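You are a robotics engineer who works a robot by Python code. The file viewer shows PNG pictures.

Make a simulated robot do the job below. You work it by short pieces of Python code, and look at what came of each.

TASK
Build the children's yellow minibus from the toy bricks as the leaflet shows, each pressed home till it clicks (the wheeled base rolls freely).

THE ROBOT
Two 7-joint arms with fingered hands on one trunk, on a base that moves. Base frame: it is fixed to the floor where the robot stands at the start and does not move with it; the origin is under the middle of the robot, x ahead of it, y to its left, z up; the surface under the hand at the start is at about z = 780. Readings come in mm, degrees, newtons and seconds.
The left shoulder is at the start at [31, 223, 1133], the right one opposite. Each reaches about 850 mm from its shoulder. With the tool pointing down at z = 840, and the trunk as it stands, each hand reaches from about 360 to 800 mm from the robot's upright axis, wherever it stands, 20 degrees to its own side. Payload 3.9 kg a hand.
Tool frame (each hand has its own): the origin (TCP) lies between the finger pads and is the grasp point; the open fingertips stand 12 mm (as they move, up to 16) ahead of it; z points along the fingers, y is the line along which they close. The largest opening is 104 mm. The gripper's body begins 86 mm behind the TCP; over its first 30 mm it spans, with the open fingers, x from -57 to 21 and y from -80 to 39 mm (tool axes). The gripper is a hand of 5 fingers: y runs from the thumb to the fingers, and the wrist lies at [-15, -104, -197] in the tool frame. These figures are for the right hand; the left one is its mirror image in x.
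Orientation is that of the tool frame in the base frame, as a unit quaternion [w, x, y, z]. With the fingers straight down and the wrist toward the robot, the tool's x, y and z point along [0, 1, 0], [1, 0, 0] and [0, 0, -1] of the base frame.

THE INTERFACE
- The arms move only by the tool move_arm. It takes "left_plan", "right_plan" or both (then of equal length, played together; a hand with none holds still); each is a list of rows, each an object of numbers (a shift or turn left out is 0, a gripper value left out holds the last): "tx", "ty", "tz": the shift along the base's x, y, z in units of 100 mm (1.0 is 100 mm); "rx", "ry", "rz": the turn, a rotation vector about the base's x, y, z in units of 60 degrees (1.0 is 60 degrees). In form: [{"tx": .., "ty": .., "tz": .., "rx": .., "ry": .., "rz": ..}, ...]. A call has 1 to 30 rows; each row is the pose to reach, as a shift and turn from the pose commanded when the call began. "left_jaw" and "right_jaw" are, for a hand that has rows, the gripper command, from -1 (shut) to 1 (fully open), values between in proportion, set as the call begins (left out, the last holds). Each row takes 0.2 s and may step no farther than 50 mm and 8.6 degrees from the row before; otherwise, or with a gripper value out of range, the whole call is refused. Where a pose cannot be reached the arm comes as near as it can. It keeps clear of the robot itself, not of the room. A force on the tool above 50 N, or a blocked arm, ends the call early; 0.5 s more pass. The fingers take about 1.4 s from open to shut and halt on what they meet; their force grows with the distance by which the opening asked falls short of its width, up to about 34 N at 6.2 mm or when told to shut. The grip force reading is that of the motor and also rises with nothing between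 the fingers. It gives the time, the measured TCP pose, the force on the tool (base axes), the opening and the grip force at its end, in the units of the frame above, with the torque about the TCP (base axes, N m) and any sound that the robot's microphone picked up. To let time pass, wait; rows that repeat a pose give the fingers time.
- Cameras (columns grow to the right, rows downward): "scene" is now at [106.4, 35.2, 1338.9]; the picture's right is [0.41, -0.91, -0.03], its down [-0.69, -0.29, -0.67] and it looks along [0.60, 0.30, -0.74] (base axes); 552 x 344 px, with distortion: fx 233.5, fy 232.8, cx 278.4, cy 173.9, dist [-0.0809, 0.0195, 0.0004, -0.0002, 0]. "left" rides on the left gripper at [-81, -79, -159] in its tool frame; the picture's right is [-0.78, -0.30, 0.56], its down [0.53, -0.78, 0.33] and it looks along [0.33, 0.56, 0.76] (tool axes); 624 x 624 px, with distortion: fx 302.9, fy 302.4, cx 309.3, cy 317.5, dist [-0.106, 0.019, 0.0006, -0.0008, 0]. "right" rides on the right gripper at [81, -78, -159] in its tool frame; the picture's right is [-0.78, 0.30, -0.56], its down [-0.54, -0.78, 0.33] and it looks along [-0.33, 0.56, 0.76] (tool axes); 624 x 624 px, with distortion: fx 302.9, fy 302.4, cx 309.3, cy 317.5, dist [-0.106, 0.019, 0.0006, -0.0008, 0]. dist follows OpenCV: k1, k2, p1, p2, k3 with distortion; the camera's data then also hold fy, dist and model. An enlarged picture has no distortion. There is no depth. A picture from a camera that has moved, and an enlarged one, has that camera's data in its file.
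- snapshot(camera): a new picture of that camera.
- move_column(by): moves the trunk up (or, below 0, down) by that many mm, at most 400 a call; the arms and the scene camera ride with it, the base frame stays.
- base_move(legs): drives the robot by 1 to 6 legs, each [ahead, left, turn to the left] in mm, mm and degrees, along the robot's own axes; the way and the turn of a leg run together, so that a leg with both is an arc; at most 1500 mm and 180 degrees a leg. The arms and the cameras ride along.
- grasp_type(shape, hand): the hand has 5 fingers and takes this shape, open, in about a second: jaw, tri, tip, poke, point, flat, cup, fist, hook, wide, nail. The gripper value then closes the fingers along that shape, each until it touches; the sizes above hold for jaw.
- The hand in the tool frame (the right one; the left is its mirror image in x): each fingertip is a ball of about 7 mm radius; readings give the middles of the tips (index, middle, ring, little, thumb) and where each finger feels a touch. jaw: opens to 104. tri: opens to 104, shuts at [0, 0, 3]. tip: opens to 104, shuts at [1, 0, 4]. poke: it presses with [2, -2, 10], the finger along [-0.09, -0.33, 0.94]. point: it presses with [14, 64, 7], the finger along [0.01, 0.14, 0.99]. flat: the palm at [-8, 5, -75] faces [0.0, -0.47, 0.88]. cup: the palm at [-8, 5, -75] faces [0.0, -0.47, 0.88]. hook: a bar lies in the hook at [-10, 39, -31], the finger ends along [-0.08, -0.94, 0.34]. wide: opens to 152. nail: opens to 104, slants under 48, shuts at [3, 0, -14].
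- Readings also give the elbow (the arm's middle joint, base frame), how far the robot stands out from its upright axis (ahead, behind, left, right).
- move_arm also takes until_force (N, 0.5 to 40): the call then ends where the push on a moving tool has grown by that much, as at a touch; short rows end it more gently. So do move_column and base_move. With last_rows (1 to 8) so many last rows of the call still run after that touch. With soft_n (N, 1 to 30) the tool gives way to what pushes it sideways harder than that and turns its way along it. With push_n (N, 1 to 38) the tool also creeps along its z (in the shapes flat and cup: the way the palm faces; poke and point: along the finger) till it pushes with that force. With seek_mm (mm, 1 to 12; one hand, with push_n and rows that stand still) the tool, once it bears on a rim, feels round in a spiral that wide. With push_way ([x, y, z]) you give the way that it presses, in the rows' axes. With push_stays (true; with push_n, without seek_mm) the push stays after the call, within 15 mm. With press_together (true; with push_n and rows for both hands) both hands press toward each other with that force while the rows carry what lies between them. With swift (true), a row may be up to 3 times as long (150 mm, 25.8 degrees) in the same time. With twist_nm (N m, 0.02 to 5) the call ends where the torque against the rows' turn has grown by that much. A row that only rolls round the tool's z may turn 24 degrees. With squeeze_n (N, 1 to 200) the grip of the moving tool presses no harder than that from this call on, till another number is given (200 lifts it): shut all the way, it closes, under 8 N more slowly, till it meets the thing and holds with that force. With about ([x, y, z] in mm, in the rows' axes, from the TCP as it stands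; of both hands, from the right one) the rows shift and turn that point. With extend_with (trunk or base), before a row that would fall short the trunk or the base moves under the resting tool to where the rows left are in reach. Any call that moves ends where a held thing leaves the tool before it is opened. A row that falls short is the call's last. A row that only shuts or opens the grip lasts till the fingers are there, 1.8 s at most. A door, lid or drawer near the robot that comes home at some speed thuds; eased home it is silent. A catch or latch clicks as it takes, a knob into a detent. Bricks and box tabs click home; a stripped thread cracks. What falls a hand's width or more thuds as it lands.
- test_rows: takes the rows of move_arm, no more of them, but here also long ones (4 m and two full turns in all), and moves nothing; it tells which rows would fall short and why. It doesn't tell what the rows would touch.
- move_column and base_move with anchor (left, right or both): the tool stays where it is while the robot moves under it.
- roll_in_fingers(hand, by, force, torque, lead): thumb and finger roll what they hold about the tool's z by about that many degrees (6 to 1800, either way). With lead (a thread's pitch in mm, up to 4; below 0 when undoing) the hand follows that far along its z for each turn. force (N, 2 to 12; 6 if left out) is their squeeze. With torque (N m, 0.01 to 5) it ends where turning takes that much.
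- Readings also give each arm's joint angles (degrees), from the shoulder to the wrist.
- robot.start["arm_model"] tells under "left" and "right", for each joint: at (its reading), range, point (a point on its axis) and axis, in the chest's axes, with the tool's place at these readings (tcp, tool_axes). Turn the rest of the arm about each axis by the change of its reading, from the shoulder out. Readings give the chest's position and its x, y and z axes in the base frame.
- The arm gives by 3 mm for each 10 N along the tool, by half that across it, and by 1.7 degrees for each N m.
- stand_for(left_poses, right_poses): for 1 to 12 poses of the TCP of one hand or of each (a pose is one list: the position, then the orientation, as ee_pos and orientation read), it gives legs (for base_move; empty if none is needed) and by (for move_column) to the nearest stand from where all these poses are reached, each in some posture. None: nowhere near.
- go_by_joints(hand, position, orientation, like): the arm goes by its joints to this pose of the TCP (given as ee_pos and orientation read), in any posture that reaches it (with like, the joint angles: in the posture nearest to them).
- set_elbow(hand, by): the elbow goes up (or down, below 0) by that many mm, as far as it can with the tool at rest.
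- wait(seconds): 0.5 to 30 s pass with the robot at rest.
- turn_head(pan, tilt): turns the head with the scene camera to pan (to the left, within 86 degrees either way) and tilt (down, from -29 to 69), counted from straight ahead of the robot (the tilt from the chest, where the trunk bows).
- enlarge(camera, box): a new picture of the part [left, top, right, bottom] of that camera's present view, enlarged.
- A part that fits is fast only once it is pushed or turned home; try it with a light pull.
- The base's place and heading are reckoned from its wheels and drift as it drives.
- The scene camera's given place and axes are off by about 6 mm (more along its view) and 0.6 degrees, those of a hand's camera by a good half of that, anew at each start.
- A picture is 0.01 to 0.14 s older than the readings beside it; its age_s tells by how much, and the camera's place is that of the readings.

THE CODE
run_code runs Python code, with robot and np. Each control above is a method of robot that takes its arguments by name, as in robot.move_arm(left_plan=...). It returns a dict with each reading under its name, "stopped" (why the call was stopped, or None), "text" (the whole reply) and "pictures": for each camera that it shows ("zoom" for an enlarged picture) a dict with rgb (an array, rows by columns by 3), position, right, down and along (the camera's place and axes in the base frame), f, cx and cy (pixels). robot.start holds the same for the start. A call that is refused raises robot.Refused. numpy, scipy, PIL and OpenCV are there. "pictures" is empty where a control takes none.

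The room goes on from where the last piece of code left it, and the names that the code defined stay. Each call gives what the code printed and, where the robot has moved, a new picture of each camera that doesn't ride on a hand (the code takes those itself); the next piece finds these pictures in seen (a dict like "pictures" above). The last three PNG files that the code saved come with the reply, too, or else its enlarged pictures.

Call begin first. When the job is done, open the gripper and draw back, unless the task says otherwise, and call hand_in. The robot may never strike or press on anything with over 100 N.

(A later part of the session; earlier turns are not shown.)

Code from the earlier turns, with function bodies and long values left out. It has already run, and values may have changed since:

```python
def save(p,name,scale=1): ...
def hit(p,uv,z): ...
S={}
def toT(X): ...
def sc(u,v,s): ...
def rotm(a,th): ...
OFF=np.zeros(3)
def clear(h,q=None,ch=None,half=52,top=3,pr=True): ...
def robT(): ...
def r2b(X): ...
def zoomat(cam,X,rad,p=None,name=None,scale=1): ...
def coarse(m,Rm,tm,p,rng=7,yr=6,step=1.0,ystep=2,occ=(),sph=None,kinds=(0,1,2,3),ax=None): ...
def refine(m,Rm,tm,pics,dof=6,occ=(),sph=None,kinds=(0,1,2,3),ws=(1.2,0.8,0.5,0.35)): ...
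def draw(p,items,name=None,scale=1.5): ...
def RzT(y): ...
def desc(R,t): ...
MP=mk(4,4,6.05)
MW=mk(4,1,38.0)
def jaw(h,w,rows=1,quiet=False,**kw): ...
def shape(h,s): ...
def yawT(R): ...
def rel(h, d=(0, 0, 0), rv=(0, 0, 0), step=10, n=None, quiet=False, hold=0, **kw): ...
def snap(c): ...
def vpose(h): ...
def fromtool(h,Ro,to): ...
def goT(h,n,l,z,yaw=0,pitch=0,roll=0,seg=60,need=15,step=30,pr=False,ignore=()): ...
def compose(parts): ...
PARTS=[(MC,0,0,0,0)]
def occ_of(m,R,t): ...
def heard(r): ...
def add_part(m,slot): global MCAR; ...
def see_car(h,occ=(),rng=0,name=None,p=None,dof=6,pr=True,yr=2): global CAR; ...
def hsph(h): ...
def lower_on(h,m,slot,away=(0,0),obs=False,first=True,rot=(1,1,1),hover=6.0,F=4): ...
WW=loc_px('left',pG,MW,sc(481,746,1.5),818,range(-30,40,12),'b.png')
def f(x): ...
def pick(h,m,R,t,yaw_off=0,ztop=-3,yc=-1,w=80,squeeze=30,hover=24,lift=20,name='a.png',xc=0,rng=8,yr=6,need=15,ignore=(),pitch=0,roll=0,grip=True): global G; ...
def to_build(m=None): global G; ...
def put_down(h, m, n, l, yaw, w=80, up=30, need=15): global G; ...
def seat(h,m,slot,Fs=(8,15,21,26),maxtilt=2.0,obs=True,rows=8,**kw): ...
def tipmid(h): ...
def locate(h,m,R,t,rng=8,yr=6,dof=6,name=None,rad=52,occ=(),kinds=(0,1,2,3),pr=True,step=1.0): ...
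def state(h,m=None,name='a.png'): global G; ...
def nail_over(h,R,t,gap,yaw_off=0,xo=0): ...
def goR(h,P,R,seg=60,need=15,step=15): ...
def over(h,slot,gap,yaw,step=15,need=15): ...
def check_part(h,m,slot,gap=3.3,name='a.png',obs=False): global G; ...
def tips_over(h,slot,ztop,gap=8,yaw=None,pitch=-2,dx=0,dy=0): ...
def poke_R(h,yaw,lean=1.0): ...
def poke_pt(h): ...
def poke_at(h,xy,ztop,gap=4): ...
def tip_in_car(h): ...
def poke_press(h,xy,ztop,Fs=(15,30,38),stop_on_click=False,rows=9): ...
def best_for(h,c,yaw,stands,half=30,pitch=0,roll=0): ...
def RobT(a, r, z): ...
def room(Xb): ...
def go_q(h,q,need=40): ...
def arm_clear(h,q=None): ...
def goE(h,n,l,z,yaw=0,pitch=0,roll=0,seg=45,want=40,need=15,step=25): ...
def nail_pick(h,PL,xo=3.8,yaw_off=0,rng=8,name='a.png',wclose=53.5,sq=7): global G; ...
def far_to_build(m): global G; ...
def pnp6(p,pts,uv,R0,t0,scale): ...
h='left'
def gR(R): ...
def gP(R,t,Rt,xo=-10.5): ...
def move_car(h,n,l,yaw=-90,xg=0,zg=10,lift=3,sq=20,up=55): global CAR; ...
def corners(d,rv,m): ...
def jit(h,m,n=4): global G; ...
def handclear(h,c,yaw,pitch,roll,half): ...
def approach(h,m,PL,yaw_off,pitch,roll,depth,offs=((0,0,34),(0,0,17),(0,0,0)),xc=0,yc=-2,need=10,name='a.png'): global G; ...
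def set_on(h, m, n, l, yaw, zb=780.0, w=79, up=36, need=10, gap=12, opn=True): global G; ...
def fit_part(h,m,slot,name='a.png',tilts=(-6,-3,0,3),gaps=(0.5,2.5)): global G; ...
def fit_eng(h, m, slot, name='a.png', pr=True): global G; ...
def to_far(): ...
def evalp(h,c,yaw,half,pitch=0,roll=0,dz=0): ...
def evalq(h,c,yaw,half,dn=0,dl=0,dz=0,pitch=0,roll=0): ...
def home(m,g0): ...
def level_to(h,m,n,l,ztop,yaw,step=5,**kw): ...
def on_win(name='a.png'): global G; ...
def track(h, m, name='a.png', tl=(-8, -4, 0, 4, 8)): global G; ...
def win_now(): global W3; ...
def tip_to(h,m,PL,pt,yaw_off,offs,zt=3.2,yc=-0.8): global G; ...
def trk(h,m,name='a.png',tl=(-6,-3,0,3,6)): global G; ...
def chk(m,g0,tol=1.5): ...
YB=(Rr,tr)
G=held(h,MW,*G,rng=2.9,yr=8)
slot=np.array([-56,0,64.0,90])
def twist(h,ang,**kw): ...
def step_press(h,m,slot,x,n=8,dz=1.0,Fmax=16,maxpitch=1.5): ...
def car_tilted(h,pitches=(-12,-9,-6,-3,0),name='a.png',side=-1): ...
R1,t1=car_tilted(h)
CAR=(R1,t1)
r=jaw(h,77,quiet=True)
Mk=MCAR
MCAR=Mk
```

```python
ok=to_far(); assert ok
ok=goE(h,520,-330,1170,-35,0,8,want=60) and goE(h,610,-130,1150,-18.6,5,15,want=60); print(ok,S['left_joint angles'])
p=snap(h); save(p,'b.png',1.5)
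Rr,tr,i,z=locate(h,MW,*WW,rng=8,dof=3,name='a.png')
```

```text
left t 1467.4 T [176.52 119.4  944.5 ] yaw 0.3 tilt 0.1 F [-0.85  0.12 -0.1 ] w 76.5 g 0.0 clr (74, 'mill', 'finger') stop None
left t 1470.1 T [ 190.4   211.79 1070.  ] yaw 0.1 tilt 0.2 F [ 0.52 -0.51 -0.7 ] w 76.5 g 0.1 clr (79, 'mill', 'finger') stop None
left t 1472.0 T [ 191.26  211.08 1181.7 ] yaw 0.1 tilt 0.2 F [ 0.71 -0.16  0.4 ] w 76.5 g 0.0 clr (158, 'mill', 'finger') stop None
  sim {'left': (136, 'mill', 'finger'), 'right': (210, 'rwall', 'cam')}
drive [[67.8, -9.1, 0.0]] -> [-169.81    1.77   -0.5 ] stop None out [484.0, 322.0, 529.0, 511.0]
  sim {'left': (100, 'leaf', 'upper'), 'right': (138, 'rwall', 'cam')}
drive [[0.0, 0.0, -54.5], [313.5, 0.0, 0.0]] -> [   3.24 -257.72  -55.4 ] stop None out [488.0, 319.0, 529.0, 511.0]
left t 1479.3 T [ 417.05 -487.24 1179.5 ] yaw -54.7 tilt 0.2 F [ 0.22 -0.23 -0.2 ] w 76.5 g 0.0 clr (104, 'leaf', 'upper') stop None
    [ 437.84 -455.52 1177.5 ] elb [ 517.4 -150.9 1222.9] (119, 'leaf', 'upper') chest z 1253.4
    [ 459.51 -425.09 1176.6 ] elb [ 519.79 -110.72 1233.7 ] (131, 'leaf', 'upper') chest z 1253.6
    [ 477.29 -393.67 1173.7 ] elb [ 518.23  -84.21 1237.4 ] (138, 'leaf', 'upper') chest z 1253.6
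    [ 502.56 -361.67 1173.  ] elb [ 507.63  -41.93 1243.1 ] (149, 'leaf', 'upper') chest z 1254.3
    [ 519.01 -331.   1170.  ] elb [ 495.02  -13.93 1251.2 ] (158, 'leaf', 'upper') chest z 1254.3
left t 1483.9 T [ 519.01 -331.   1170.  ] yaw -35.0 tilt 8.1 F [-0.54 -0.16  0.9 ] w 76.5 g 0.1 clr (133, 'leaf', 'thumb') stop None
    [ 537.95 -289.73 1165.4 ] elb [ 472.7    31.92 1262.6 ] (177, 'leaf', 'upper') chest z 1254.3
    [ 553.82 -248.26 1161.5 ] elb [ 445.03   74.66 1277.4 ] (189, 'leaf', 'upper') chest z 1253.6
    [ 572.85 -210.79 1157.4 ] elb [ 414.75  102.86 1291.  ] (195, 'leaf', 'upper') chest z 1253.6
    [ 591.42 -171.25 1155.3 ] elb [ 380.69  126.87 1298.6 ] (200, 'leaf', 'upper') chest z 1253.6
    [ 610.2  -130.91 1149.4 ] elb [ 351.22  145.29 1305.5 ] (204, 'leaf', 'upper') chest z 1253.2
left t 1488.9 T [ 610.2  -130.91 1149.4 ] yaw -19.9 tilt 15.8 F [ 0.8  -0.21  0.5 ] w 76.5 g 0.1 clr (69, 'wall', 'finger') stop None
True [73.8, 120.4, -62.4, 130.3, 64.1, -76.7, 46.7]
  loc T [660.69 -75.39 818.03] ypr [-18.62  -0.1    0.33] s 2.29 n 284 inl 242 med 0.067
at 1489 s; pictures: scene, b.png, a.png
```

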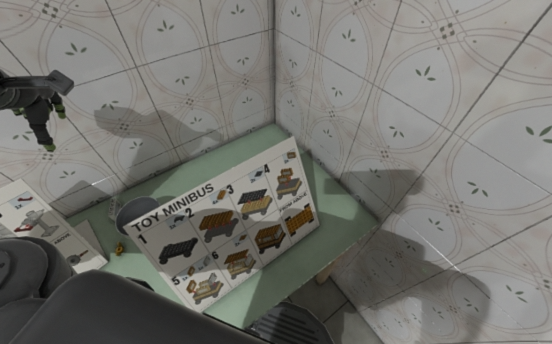

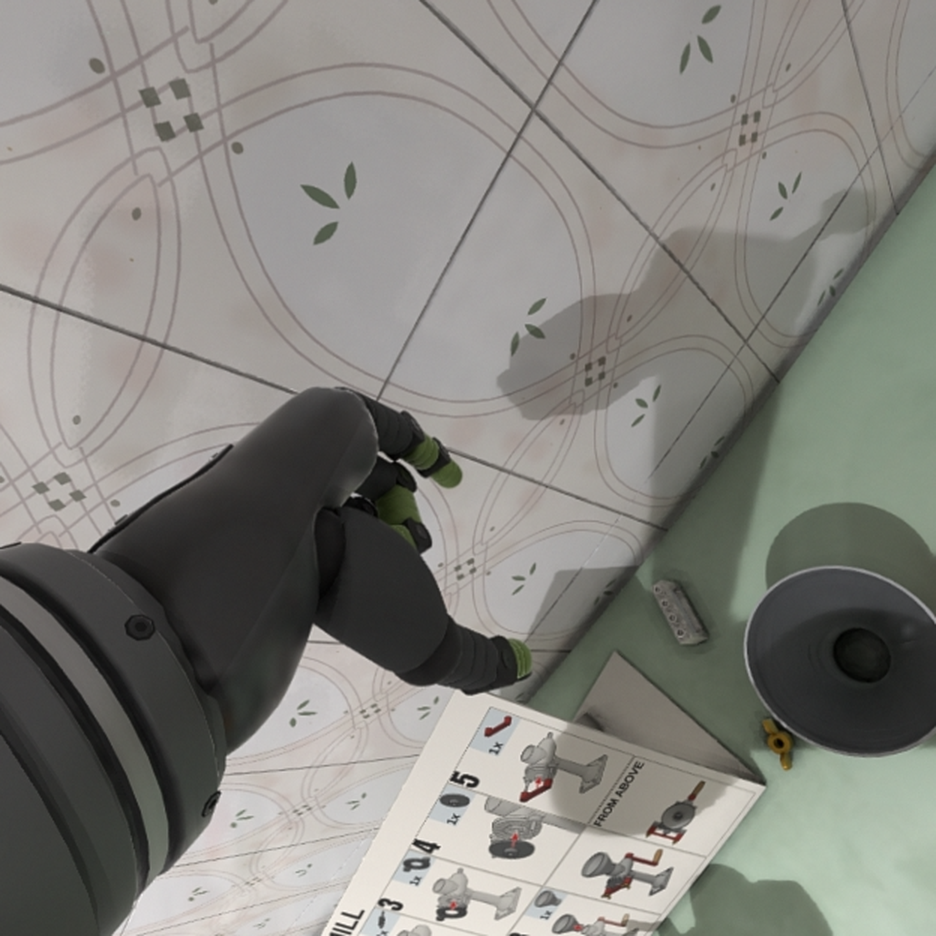

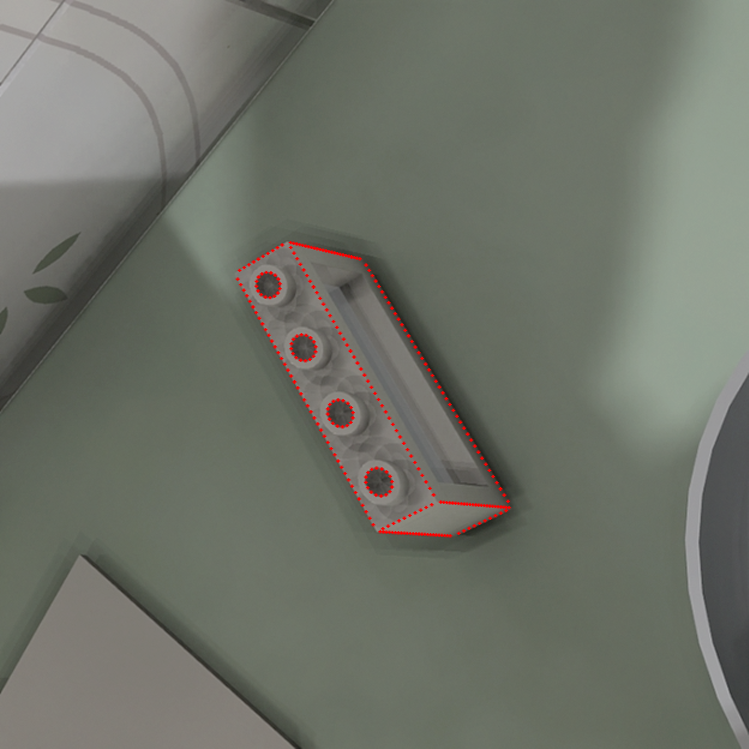

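```python
WW=(Rr,tr); print(OFF)
for uv in [(0,410),(165,205),(328,8)]: print('wall foot',toT(hit(z,sc(*uv,1.2),780.)))
print('corn corner',toT(hit(p,sc(767,785,1.5),781.)),'foot corner',toT(hit(p,sc(617,653,1.5),781.)),'top corner',toT(hit(p,sc(458,692,1.5),1047.)))
print('funnel',toT(hit(p,sc(745,650,1.5),871.)),toT(hit(p,sc(850,566,1.5),871.)),toT(hit(p,sc(885,755,1.5),871.)))
OFF=np.array([-3.7,3.4,0])
c=toT(WW[1])
for dz in (0,30,60,100,150,200): print(dz,[handclear(h,[c[0]-k,c[1]-k*0.6-(dz>35)*15*0,810+dz],-18.6,5,15,38) for k in (0,20)])
```

```text
[0. 0. 0.]
wall foot [737.43   9.4  780.  ]
wall foot [736.84 -67.54 780.  ]
wall foot [ 735.39 -136.51  780.  ]
corn corner [505.47 -13.08 781.  ] foot corner [691.14  17.86 781.  ] top corner [ 647.7    13.85 1047.  ]
funnel [ 574.53 -111.39  871.  ] [ 559.4  -209.78  871.  ] [ 470.92 -124.34  871.  ]
0 [[(15, 'wall', 17), (32, 'funnel', 10)], [(10, 'funnel', 10), (35, 'wall', 17)]]
30 [[(15, 'wall', 17), (36, 'funnel', 10)], [(16, 'funnel', 10), (35, 'wall', 17)]]
60 [[(15, 'wall', 17), (41, 'corn', 3)], [(26, 'funnel', 12), (35, 'wall', 17)]]
100 [[(15, 'wall', 17), (46, 'corn', 3)], [(35, 'wall', 17), (45, 'funnel', 11)]]
150 [[(15, 'wall', 17), (50, 'corn', 22)], [(35, 'wall', 17), (62, 'corn', 23)]]
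200 [[(15, 'wall', 17), (56, 'corn', 23)], [(35, 'wall', 17), (67, 'corn', 23)]]
at 1489 s; pictures: none, as the robot has not moved
```

```python
jaw(h,75,quiet=True)
ok=goE(h,635,-100,1000,-18.6,5,15,want=45,step=20) and goE(h,646,-82,875,-18.6,5,15,want=45,step=15); print(ok,S['left_joint angles'],clear(h,half=38,top=5))
p=snap(h); save(p,'b.png',1.5)
Rr,tr,i,z=locate(h,MW,*WW,rng=4,name='a.png'); WW=(Rr,tr)
```

```text
[ 617.45 -122.46 1113.5 ] elb [ 346.1   146.15 1308.  ] (201, 'leaf', 'upper') chest z 1253.3
    [ 622.16 -114.89 1073.6 ] elb [ 344.59  147.55 1303.  ] (193, 'leaf', 'fore') chest z 1251.8
    [ 629.15 -108.8  1036.9 ] elb [ 352.15  146.15 1301.1 ] (172, 'leaf', 'fore') chest z 1251.8
    [ 636.66 -100.48 1000.2 ] elb [ 359.64  141.93 1299.  ] (154, 'leaf', 'fore') chest z 1251.8
left t 1493.6 T [ 636.66 -100.48 1000.2 ] yaw -19.8 tilt 15.8 F [ 0.01 -0.81 -0.9 ] w 74.9 g 0.2 clr (40, 'wall', 'finger') stop None
    [638.56 -93.89 959.3 ] elb [ 371.75  136.55 1284.4 ] (133, 'leaf', 'fore') chest z 1252.1
    [643.36 -88.87 916.3 ] elb [ 390.6   124.98 1276.7 ] (119, 'leaf', 'fore') chest z 1252.1
    [645.12 -80.03 874.9 ] elb [ 401.84  114.26 1265.5 ] (115, 'leaf', 'fore') chest z 1252.1
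left t 1497.1 T [645.12 -80.03 874.9 ] yaw -19.8 tilt 15.8 F [-0.29  0.5   0.1 ] w 74.9 g 0.0 clr (29, 'wall', 'finger') stop None
  clear left [(29, 'wall', 'finger'), (38, 'funnel', 'thumb'), (43, 'corn', 'hand'), (95, 'leaf', 'wrist'), (142, 'mill', 'fore')]
True [75.5, 108.6, -119.6, 112.3, 12.7, -43.1, 85.2] [(29, 'wall', 'finger'), (38, 'funnel', 'thumb'), (43, 'corn', 'hand'), (95, 'leaf', 'wrist'), (142, 'mill', 'fore'), (166, 'rib', 'cam'), (177, 'redbar', 'cam'), (426, 'crank', 'elbow'), (530, 'rwall', 'upper'), (596, 'leg', 'cam'), (885, 'shelf', 'upper'), (924, 'edge', 'upper')]
  loc T [660.9  -74.78 817.79] ypr [-18.64  -0.04   0.13] s 2.39 n 260 inl 254 med 0.032
at 1497 s; pictures: scene, b.png, a.png
```

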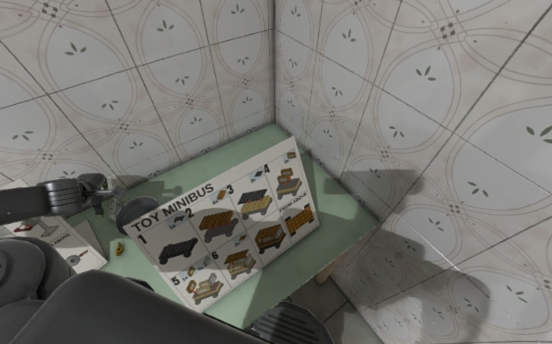

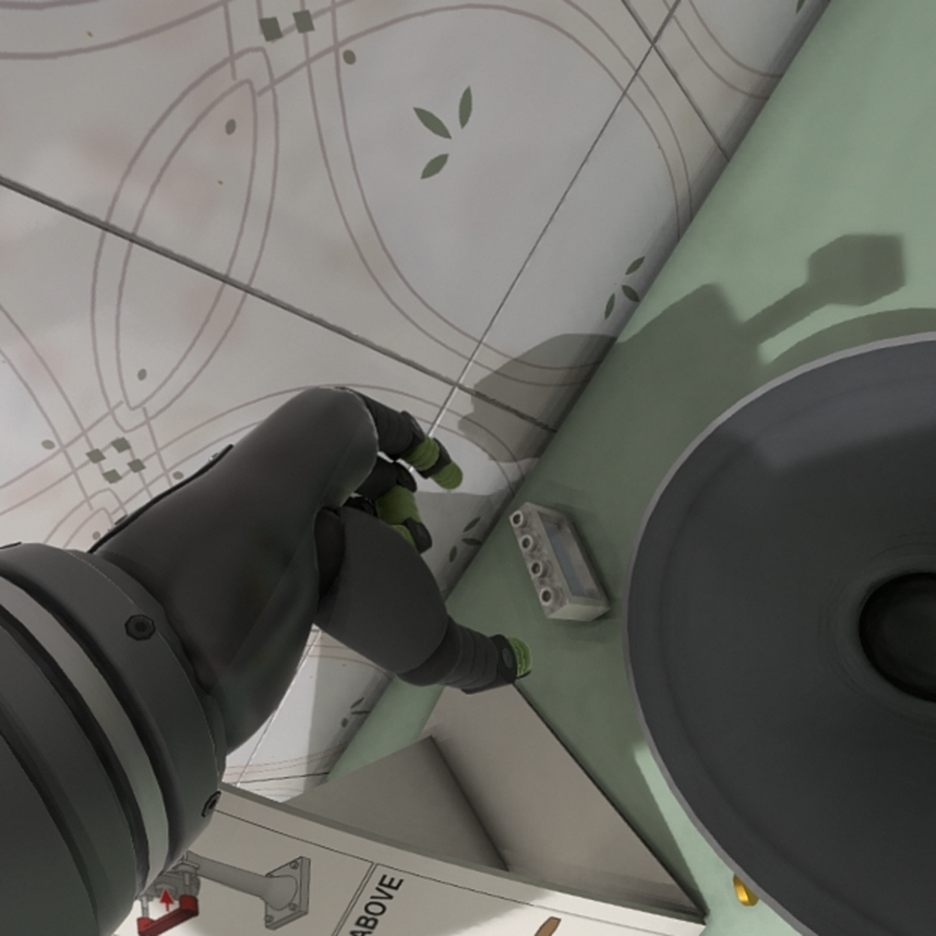

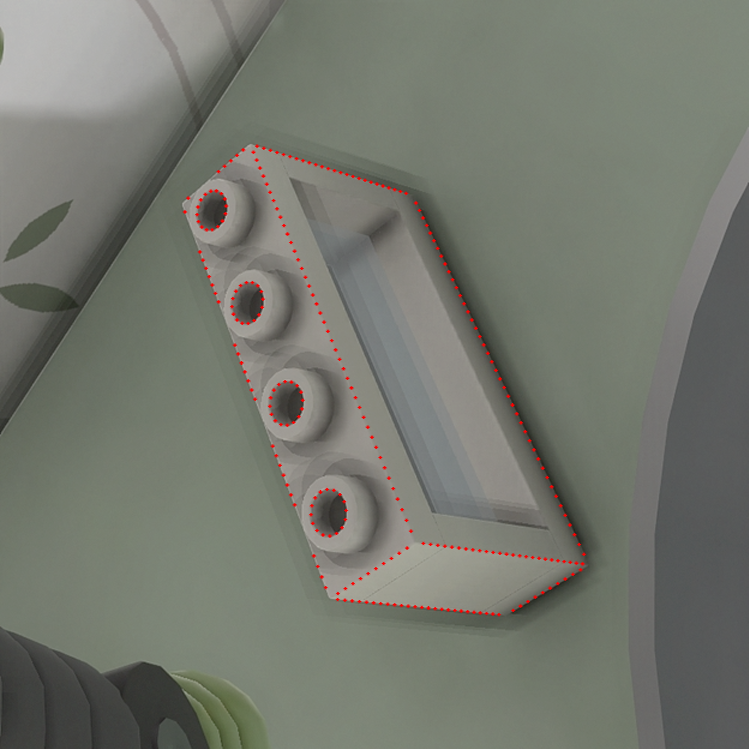

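```python
PL=approach(h,MW,WW,0,3,15,9.5,offs=((-4,0,34),(0,0,16),(0,0,0)),yc=-1.0,xc=-2.2,need=9)
if PL:
    for k in range(2):
        if abs((G[1]+G[0]@[0,0,-9.5])[0]+2.2)<0.6: break
        PL=approach(h,MW,PL,0,3,15,9.5,offs=((0,0,0),),yc=-1.0,xc=-2.2,need=9)
    jaw(h,0,squeeze_n=10,rows=2,quiet=True); trk(h,MW,tl=(-3,0,3))
    rel(h,(-1,0,6),step=2,quiet=True,hold=1); jaw(h,0,squeeze_n=18,rows=3,quiet=True); trk(h,MW,tl=(-3,0,3))
```

```text
loc T [661.37 -75.31 818.27] ypr [-18.64   0.05   0.1 ] s 2.36 n 253 inl 231 med 0.036
   grip point in tool [-7.95  0.95 36.36] (17, 'wall', 'finger') (95, 'corn', 'fore')
  loc T [661.3  -75.11 817.75] ypr [-18.62  -0.1   -0.2 ] s 2.17 n 249 inl 217 med 0.053
   grip point in tool [-7.33 -2.36 19.69] (12, 'wall', 'finger') (84, 'corn', 'fore')
  loc T [662.17 -74.65 818.35] ypr [-18.62  -0.1   -0.11] s 1.72 n 194 inl 163 med 0.063
   grip point in tool [-1.87 -0.08  2.66] (12, 'wall', 'finger') (76, 'corn', 'fore')
   T [664.51 -73.09 816.1 ] ypr [-20.54  -2.24   1.75] tool [ 2.31  1.75 -3.48] [ -1.     0.28 -13.33] 141 163 | w 58.9 g 10.0 contacts on part [[30.6, -0.5, -7.0], [-34.2, -1.5, -6.8]]
   T [660.01 -74.99 824.81] ypr [-18.35  -0.88   0.51] tool [ 0.92 -0.27 -6.84] [  0.89   2.17 -14.45] 164 191 | w 56.5 g 17.9 contacts on part [[32.3, 1.9, -7.8], [-31.2, 2.0, -11.1]]
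at 1505 s; pictures: scene, a.png
```

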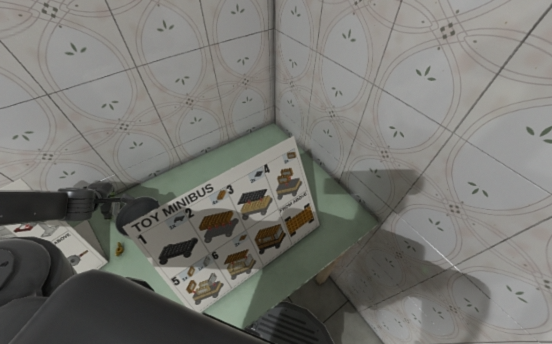

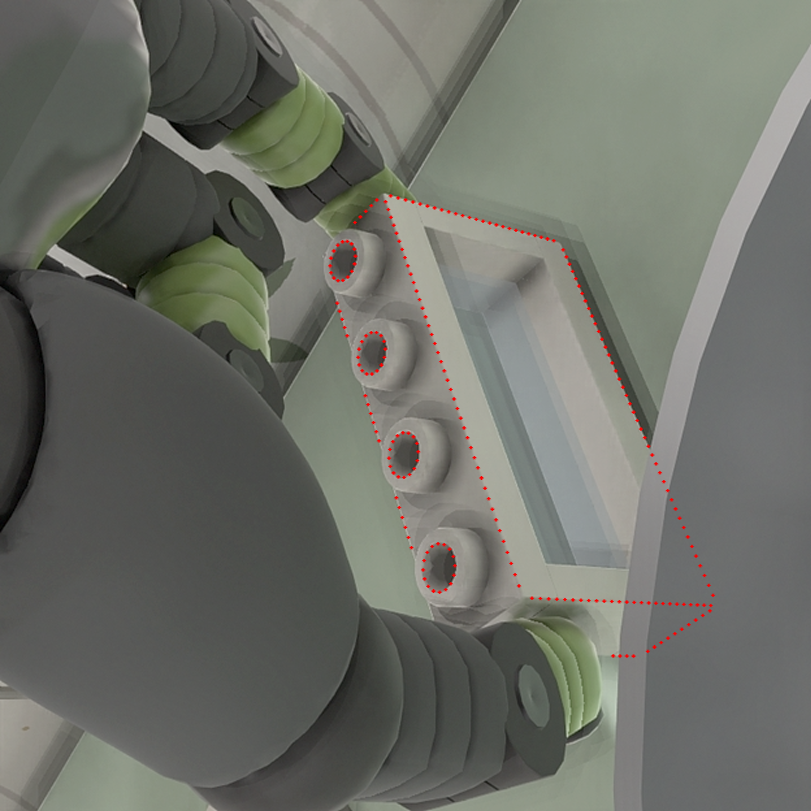

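```python
r=rel(h,(-10,-2,58),step=8,quiet=True,until_force=3); trk(h,MW,tl=(-3,0,3)); g0=G[1].copy(); assert not r['stopped']
ok=goE(h,635,-100,1000,-18.6,3,15,want=45,step=18) and chk(MW,g0) and goE(h,605,-135,1150,-18.6,3,12,want=45,step=20) and chk(MW,g0) and goE(h,520,-330,1180,-35,0,5,want=60) and chk(MW,g0)
o=robT(); c=toT(r2b([430,200,1185]))
ok=ok and goE(h,*c,o[2],want=60,step=20) and chk(MW,g0); print(ok,S['left_joint angles'],toT(S['left_elbow']))
save(snap(h),'b.png',1.5)
```

```text
T [648.96 -77.75 882.37] ypr [-18.81  -0.61   0.44] tool [ 0.78  0.07 -6.56] [  0.25   2.23 -14.57] 212 230 | w 55.8 g 18.3 contacts on part [[32.1, 1.4, -8.8], [-32.7, 3.6, -10.2]]
    [644.56 -84.4  917.3 ] elb [ 393.87  121.36 1287.5 ] (127, 'leaf', 'fore') chest z 1252.3
    [640.31 -91.54 959.5 ] elb [ 379.5   126.15 1301.4 ] (142, 'leaf', 'fore') chest z 1252.3
    [ 634.55 -100.81 1001.6 ] elb [ 363.68  134.93 1313.3 ] (157, 'leaf', 'fore') chest z 1252.3
left t 1510.4 T [ 634.55 -100.81 1001.6 ] yaw -19.1 tilt 15.5 F [ 0.2   0.57 -0.1 ] w 55.8 g 17.9 clr (47, 'wall', 'finger') stop None
   >> left_touch: [[-0.1, 31.8, 3.4], -, -, -, [1.2, -31.6, 3.1]]
   T [ 635.57 -102.11 1007.14] ypr [-18.27  -1.23   0.7 ] tool [ 0.86  0.08 -6.46] [  0.31   2.15 -14.52] 218 226 | w 55.8 g 17.9 contacts on part [[32.1, 1.1, -8.7], [-31.3, 3.2, -10.3]]
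    [ 628.61 -109.99 1037.3 ] elb [ 360.48  139.3  1321.8 ] (178, 'leaf', 'fore') chest z 1252.3
    [ 619.47 -117.52 1075.4 ] elb [ 350.49  143.75 1324.1 ] (200, 'leaf', 'upper') chest z 1252.2
    [ 612.9  -126.81 1113.2 ] elb [ 345.16  143.59 1325.5 ] (200, 'leaf', 'upper') chest z 1252.2
    [ 603.09 -133.07 1149.9 ] elb [ 346.57  141.79 1324.9 ] (200, 'leaf', 'upper') chest z 1252.8
left t 1514.0 T [ 603.09 -133.07 1149.9 ] yaw -19.0 tilt 12.5 F [-0.04  0.14 -0.1 ] w 55.7 g 18.0 clr (78, 'wall', 'finger') stop None
   >> left_touch: [[0.0, 32.3, 3.2], -, -, -, [1.2, -30.8, 3.6]]
   T [ 601.91 -134.18 1155.85] ypr [-18.37  -0.81  -2.36] tool [ 0.88  0.11 -6.49] [  0.31   2.1  -14.43] 211 227 | w 55.7 g 18.0 contacts on part [[32.5, 1.1, -8.5], [-30.5, 3.3, -10.7]]
    [ 586.72 -172.55 1156.9 ] elb [ 376.45  130.78 1319.3 ] (200, 'leaf', 'upper') chest z 1252.7
    [ 569.29 -211.47 1162.7 ] elb [ 399.99  109.01 1309.  ] (196, 'leaf', 'upper') chest z 1252.7
    [ 553.16 -252.8  1168.  ] elb [ 436.45   81.07 1290.2 ] (188, 'leaf', 'upper') chest z 1253.4
    [ 536.78 -288.75 1172.5 ] elb [ 467.29   44.11 1269.3 ] (176, 'leaf', 'upper') chest z 1253.4
    [ 520.05 -329.52 1180.1 ] elb [ 497.28  -13.35 1240.7 ] (152, 'leaf', 'upper') chest z 1253.4
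left t 1519.3 T [ 520.05 -329.52 1180.1 ] yaw -35.1 tilt 5.4 F [0.88 0.77 0.3 ] w 55.2 g 18.0 clr (148, 'leaf', 'thumb') stop None
   >> left_touch: [[-0.2, 32.0, 2.8], -, -, -, [0.4, -31.1, 3.3]]
   T [ 519.55 -331.3  1185.36] ypr [-34.66   1.9   -9.36] tool [ 0.88  0.18 -6.44] [  0.22   2.01 -14.54] 222 232 | w 55.2 g 18.0 contacts on part [[32.1, 0.9, -8.2], [-30.9, 2.4, -10.6]]
    [ 500.29 -364.99 1180.5 ] elb [ 510.69  -52.16 1229.4 ] (138, 'leaf', 'upper') chest z 1253.1
    [ 476.43 -398.78 1181.5 ] elb [ 516.97  -87.97 1227.2 ] (131, 'leaf', 'upper') chest z 1253.5
    [ 455.21 -428.78 1183.3 ] elb [ 523.99 -116.78 1235.3 ] (131, 'leaf', 'upper') chest z 1253.8
    [ 433.34 -465.83 1186.1 ] elb [ 521.35 -151.59 1241.8 ] (133, 'leaf', 'upper') chest z 1252.1
    [ 410.95 -498.6  1183.  ] elb [ 518.67 -186.49 1236.1 ] (130, 'leaf', 'upper') chest z 1252.1
left t 1525.2 T [ 410.95 -498.6  1183.  ] yaw -55.8 tilt 0.5 F [ 0.11  0.62 -0.1 ] w 55.1 g 17.6 clr (115, 'leaf', 'thumb') stop None
   >> left_touch: [[-0.4, 32.7, 2.4], -, -, -, [0.8, -31.4, 2.2]]
   T [ 413.48 -498.87 1189.59] ypr [-55.43   1.83 -14.26] tool [ 0.92  0.27 -6.32] [  0.22   2.01 -14.55] 216 229 | w 55.1 g 17.6 contacts on part [[32.7, 0.5, -7.7], [-31.4, 2.4, -9.3]]
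True [83.8, 49.9, -55.6, 122.0, 66.5, -102.3, 60.7] [ 518.67 -186.49 1236.1 ]
at 1525 s; pictures: scene, a.png, b.png
```

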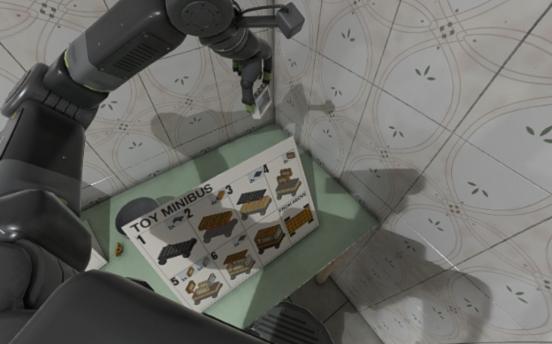

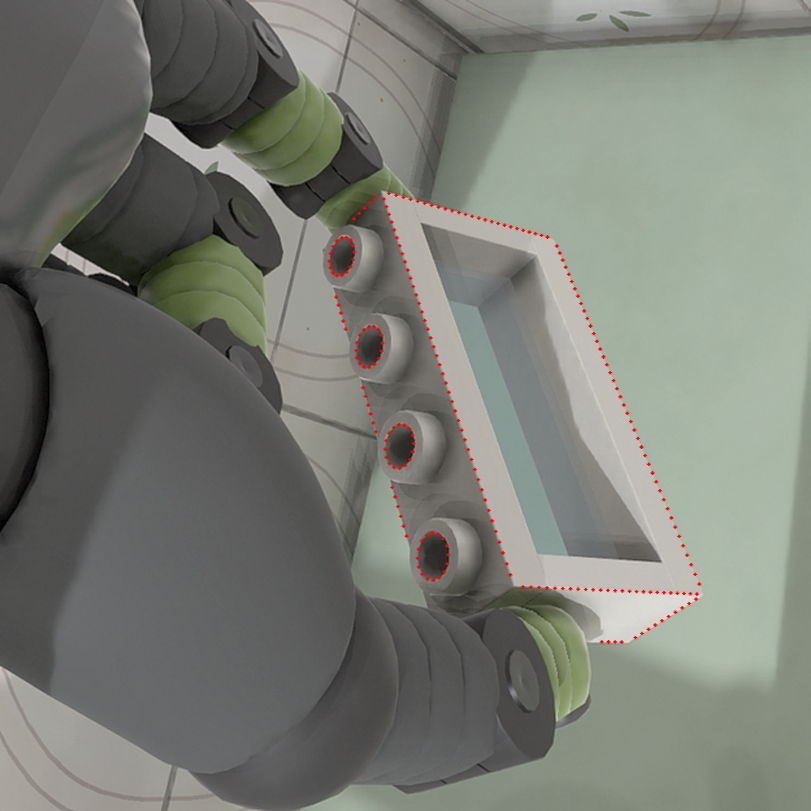

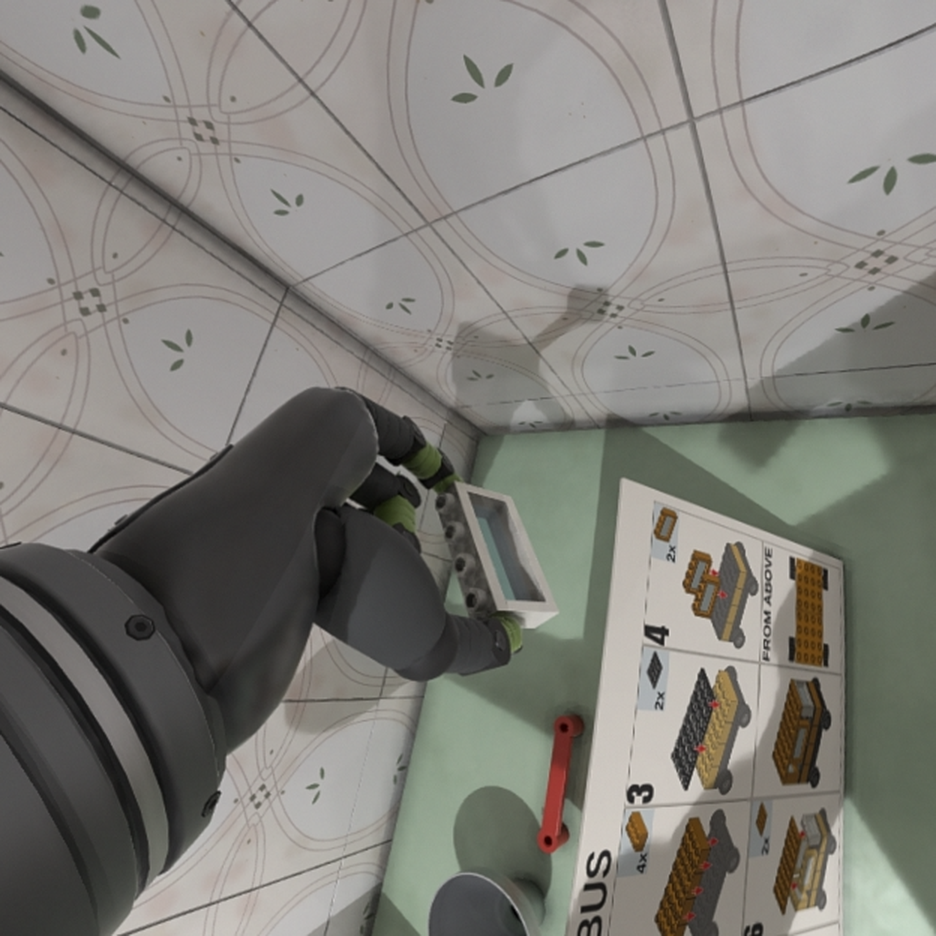

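```python
OFF=np.zeros(3)
ok=home(MW,g0); assert ok
ok=goT(h,200,40,935,-2,2,14,step=18) and chk(MW,g0)
see_car(h,occ=[occ_of(MW,*fromtool(h,*G))],rng=8,name='b.png')
```

```text
sim {'left': (116, 'leaf', 'thumb'), 'right': (141, 'rwall', 'cam')}
drive [[-326.0, -9.9, 0.0], [0.0, 0.0, 55.4]] -> [-190.84    0.85    0.  ] stop None out [486.0, 322.0, 538.0, 511.0]
   T [ 241.31  201.   1189.26] ypr [ -0.11   1.76 -14.2 ] tool [ 0.97  0.32 -6.49] [  0.25   2.04 -14.39] 219 231 | w 55.0 g 18.2 contacts on part [[32.3, 0.4, -8.5], [-30.6, 2.8, -10.0]]
  sim {'left': (140, 'mill', 'finger'), 'right': (214, 'rwall', 'cam')}
drive [[-49.2, 9.2, 0.0]] -> [-242.12   12.96    0.1 ] stop None out [484.0, 323.0, 538.0, 511.0]
   T [ 193.39  209.83 1188.58] ypr [ -0.17   1.77 -14.21] tool [ 1.    0.34 -6.41] [  0.24   2.03 -14.42] 223 230 | w 55.0 g 18.0 contacts on part [[31.5, 0.4, -8.9], [-30.9, 3.0, -9.8]]
left t 1536.1 T [ 184.13  101.44 1117.4 ] yaw 0.1 tilt 0.3 F [ 0.89 -0.03  0.  ] w 55.0 g 18.1 clr (124, 'mill', 'finger') stop None
   >> left_touch: [[-0.5, 32.0, 4.0], -, -, -, [1.0, -31.0, 3.5]]
left t 1538.0 T [ 182.78  101.04 1008.3 ] yaw 0.4 tilt 0.1 F [ 0.49 -0.15  0.8 ] w 55.8 g 18.0 clr (79, 'mill', 'finger') stop None
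   >> left_touch: [[-1.0, 31.6, 4.7], -, -, -, [2.3, -30.4, 3.2]]
   T [ 184.01  103.2  1014.57] ypr [ -1.87   2.5  -13.79] tool [ 1.42  0.43 -6.51] [ -2.01   2.56 -13.84] 193 210 | w 55.8 g 18.0 contacts on part [[31.7, 1.1, -9.8], [-30.4, 2.5, -10.8]]
left t 1540.3 T [200.64  39.96 935.  ] yaw -2.2 tilt 14.0 F [ 0.06 -0.72 -1.1 ] w 55.1 g 18.6 clr (90, 'mill', 'finger') stop None
   >> left_touch: [[-0.1, 31.7, 3.7], -, -, -, [-1.2, -30.8, 3.5]]
   T [200.43  37.45 940.64] ypr [-0.45  0.69 -1.47] tool [-0.11  0.5  -6.43] [  1.21   2.8  -15.34] 224 233 | w 55.1 g 18.6 contacts on part [[31.6, 1.6, -8.5], [-30.8, 2.6, -11.2]]
  car T [217.84  73.64 811.2 ] ypr [-92.49   0.07  -0.03] n 1644 inl 1255 med 0.078
at 1540 s; pictures: scene, a.png, b.png
```

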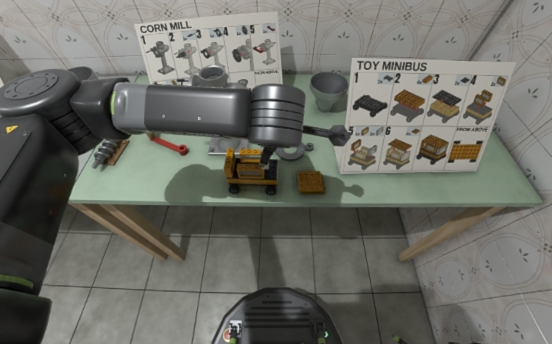

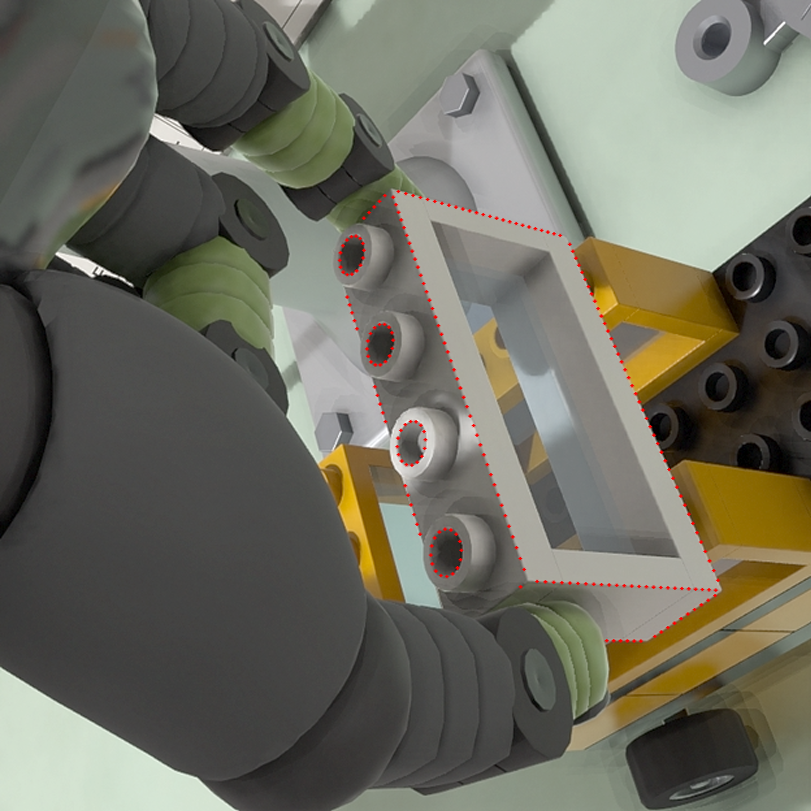

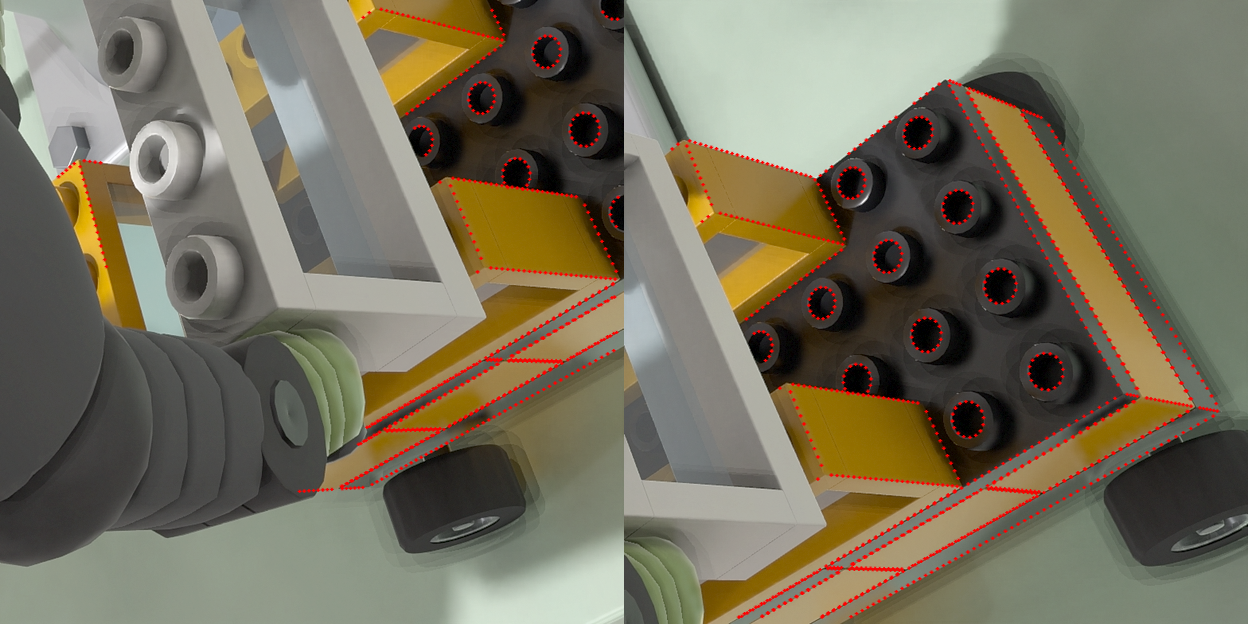

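```python
jaw(h,0,squeeze_n=26,rows=3,quiet=True); trk(h,MW,tl=(-2,0,2))
slot=np.array([56,0,64.0,90])
ok=over(h,slot,62,-2,step=10) and over(h,slot,18,-2,step=10)
if ok: print(lower_on(h,MW,slot,F=3))
```

```text
T [201.52  39.51 942.69] ypr [-1.39  0.76 -1.27] tool [ 0.03  0.58 -6.43] [  0.23   2.76 -15.15] 217 230 | w 52.0 g 26.1 contacts on part [[32.5, 0.8, -8.9], [-30.9, 3.2, -10.0]]
left t 1542.3 T [213.64  20.18 930.9 ] yaw -3.2 tilt 15.4 F [ 0.25 -0.59  0.1 ] w 52.0 g 26.3 clr (94, 'mill', 'finger') stop None
   >> left_touch: [[-0.9, 32.3, 4.7], -, -, -, [0.1, -30.4, 3.0]]
left t 1543.9 T [216.21  18.43 886.4 ] yaw -3.8 tilt 15.3 F [-0.07 -0.76 -0.2 ] w 52.0 g 26.2 clr (91, 'mill', 'finger') stop None
   >> left_touch: [[-1.4, 32.1, 3.8], -, -, -, [-0.4, -30.8, 3.4]]
  err bottom xy [2.1  0.06] gap 16.78 rot [ 0.14 -0.02 -0.44] | [[[215, 232], [1346, 1542]]] | car T [219.14  75.22 810.72] ypr [-92.51  -0.03   0.03] | G [-0.06  0.49 -6.62]
  err bottom xy [-0.75 -0.57] gap 10.45 rot [-0.29  0.09  0.05] | [[[213, 229], [1140, 1286]]] | car T [217.77  72.93 811.61] ypr [-92.4   -0.01   0.08] | G [-0.04  0.5  -6.58]
  err bottom xy [-0.52  0.61] gap 6.23 rot [-0.31  0.13  0.05] | [[[215, 231], [1130, 1316]]] | car T [218.11  74.07 811.69] ypr [-92.55  -0.06   0.05] | G [-0.05  0.5  -6.58]
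  err bottom xy [0.6  0.31] gap 5.76 rot [ 0.2  -0.3   0.08] | [[[214, 231], [1087, 1282]]] | car T [218.6   73.8  812.13] ypr [-92.55  -0.01   0.07] | G [-0.04  0.51 -6.57]
  err bottom xy [-1.07  0.43] gap 6.33 rot [0.23 0.28 0.06] | [[[214, 232], [1143, 1331]]] | car T [219.93  74.06 812.15] ypr [-92.5   -0.09   0.16] | G [-0.04  0.5  -6.58]
  err bottom xy [0.21 0.31] gap 5.94 rot [-0.21 -0.22  0.04] | [[[214, 230], [1063, 1255]]] | car T [218.62  73.87 812.23] ypr [-92.48   0.03   0.09] | G [-0.04  0.51 -6.57]
left t 1551.5 T [215.86  18.63 872.2 ] yaw -3.3 tilt 15.1 F [-1.22 -0.36  1.5 ] w 51.6 g 25.7 clr (92, 'mill', 'finger') stop stopped in row 6 (left hand): the force on the tool changed by as much as was asked; the commanded pose now lies on the row's line, as far along as the tool got
   >> left_touch: [[0.4, 31.9, 3.3], -, -, -, [-0.1, -31.5, 2.0]]
  err bottom xy [ 0.09 -0.  ] gap 3.00 rot [-0.23 -1.49  0.1 ] | [[[209, 231], [1035, 1214]]] | car T [219.46  73.57 811.69] ypr [-92.5   -0.08   0.13] | G [ 0.38  0.39 -6.7 ]
True
at 1551 s; pictures: scene, a.png
```

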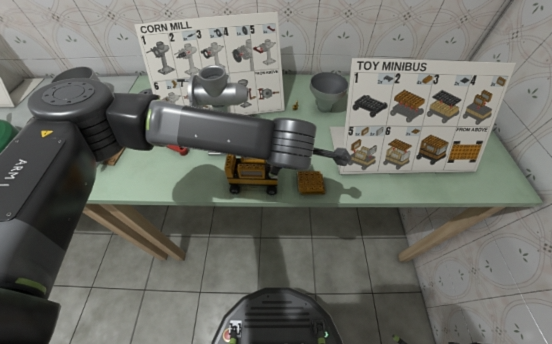

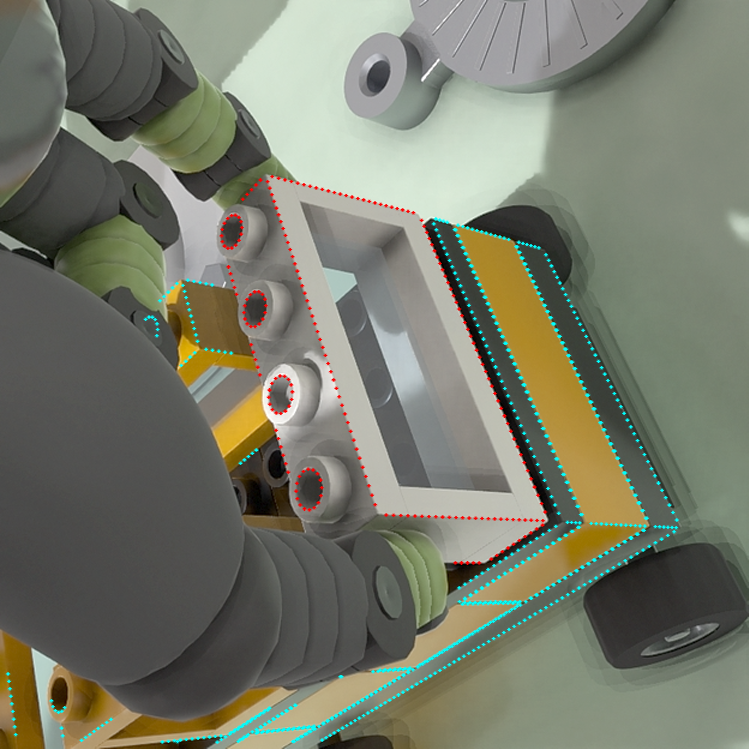

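```python
def step_press(h,m,slot,x,n=8,dz=1.0,Fmax=16,maxpitch=1.5,lean=0.,gain=0.6):
    for k in range(n):
        Pn,Rn=vpose(h); piv=Pn+Rn@[0,0,3.5]; ax=CAR[0][:,1]; ang=float(np.clip(-gain*(x[2]-lean*(x[0]>0.9)),-2.0,2.0)); dR=rotm(ax,np.radians(ang))
        r=rel(h,toT(piv+dR@(Pn-piv)-Pn)+[0,0,-dz],toT(ax*ang),n=2,quiet=True,hold=2); F=toT(r[h+'_mean force']); print('F',F,heard(r),r['stopped'],'twist',round(ang,1))
        c0=CAR; x,d,th=fit_eng(h,m,slot)
        tilt=np.degrees(np.arccos(CAR[0][2,2]))
        if heard(r): return True,x
        if CAR is c0 or r['stopped'] or tilt>maxpitch or F[2]>Fmax or max(abs(x[1]),abs(x[2]))>3.8: print('pause',tilt); return False,x
    return False,x
ok,x=step_press(h,MW,slot,np.array([3,0,-1.5]),n=10,dz=0.9,lean=-1.0); print(ok)
```

```text
F [ 0.32 -0.13  2.53] [] None twist 0.3
  engaged: gap 2.93 tilt x -0.13 y -1.15 top off [-0.76  0.09] inl 197/231 | car T [220.39  72.49 812.53] ypr [-92.58   0.03   0.11] | G [ 0.51  0.62 -6.74]
F [ 0.33 -0.07  2.74] [] None twist 0.1
  engaged: gap 2.94 tilt x -0.06 y -1.17 top off [-0.77  0.04] inl 203/230 | car T [220.39  72.51 812.55] ypr [-92.63   0.04   0.08] | G [ 0.5   0.62 -6.75]
F [ 0.59 -0.22  4.98] [] None twist 0.1
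  engaged: gap 2.89 tilt x -0.00 y -1.16 top off [-0.77  0.  ] inl 198/228 | car T [220.36  72.44 812.54] ypr [-92.67   0.03   0.1 ] | G [ 0.58  0.66 -6.9 ]
F [ 0.74 -0.19  6.36] [] None twist 0.1
  engaged: gap 2.79 tilt x 0.12 y -1.73 top off [-1.15 -0.08] inl 202/224 | car T [219.65  72.5  811.58] ypr [-92.64  -0.01   0.05] | G [ 0.82  0.66 -7.03]
F [ 1.09 -0.04  6.36] [] None twist 0.4
  engaged: gap 2.83 tilt x 0.24 y -1.87 top off [-1.24 -0.16] inl 203/226 | car T [218.15  73.95 811.59] ypr [-92.68   0.03   0.04] | G [ 1.04  0.76 -6.98]
F [0.65 0.03 7.98] [] None twist 0.5
  engaged: gap 2.65 tilt x 0.11 y -1.66 top off [-1.1  -0.08] inl 197/225 | car T [219.19  73.23 812.81] ypr [-92.85  -0.01   0.13] | G [ 1.23  0.73 -7.18]
F [ 0.42 -0.17  9.8 ] [] None twist 0.4
  engaged: gap 2.36 tilt x -0.02 y -1.82 top off [-1.21  0.01] inl 194/225 | car T [218.68  72.98 811.6 ] ypr [-93.04  -0.03   0.11] | G [ 1.58  0.69 -7.35]
F [-0.1   0.05  9.28] [] None twist 0.5
  engaged: gap 1.28 tilt x 0.27 y -0.56 top off [-0.37 -0.18] inl 187/223 | car T [219.14  71.74 810.93] ypr [-93.04  -0.11   0.13] | G [ 1.16  0.6  -7.41]
F [ 0.63 -0.24  8.86] [] None twist -0.3
  engaged: gap 0.33 tilt x 0.19 y -0.74 top off [-0.49 -0.13] inl 192/224 | car T [218.41  72.66 811.24] ypr [-93.02  -0.08   0.13] | G [ 1.16  0.62 -7.44]
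F [ 1.02  0.38 10.54] ['heard: click'] None twist 0.4
  engaged: gap -0.16 tilt x 0.09 y -0.27 top off [-0.18 -0.06] inl 183/222 | car T [218.83  74.72 811.86] ypr [-93.     0.03   0.04] | G [ 1.2   0.71 -7.51]
True
at 1560 s; pictures: scene, a.png
```

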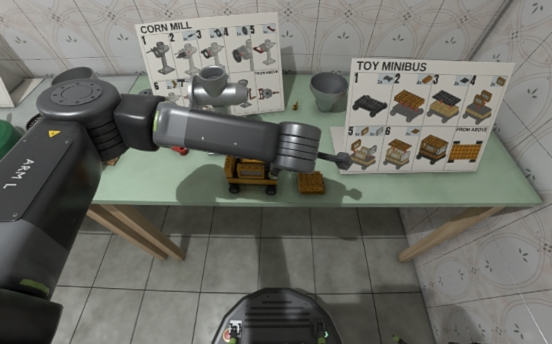

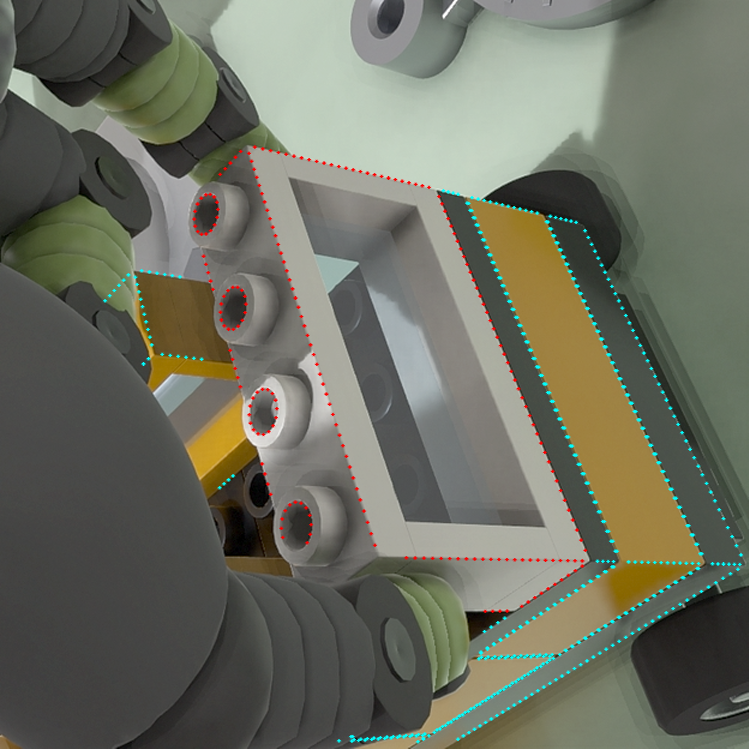

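```python
for k in range(3): r=rel(h,(0,0,1.4),n=2,quiet=True,hold=2)
print(toT(r['left_mean force'])); r=jaw(h,77,quiet=True); print(heard(r)); rel(h,(0,-4,42),step=8,quiet=True,until_force=2.5)
x,d,th=fit_eng(h,MW,slot,name='c.png'); add_part(MW,slot)
ok=goT(h,200,-60,925,0,step=15); shape(h,'tri'); jaw(h,78,quiet=True)
ok=ok and goT(h,200,-80,850,0,step=15); assert ok
Rr,tr,i,z=locate(h,MP,*YB,rng=7,yr=3,name='b.png'); YB=(Rr,tr)
```

```text
[0.7  0.48 3.15]
[]
  engaged: gap -0.18 tilt x 0.02 y -0.04 top off [-0.03 -0.01] inl 231/269 | car T [218.98  74.87 811.58] ypr [-92.69  -0.14   0.08] | G [-6.73 -0.14 32.86]
left t 1568.8 T [200.11 -59.51 924.8 ] yaw 0.3 tilt 0.4 F [ 0.12 -0.41 -0.5 ] w 77.1 g 0.0 clr (98, 'leaf', 'finger') stop None
left t 1572.9 T [201.09 -81.25 850.3 ] yaw -0.3 tilt 0.5 F [-0.1 -0.4 -0.4] w 78.6 g 0.1 clr (62, 'leaf', 'finger') stop None
  loc T [206.44 -78.05 795.6 ] ypr [90.66  0.17  0.2 ] s 3.01 n 474 inl 453 med 0.036
at 1573 s; pictures: scene, c.png, b.png
```

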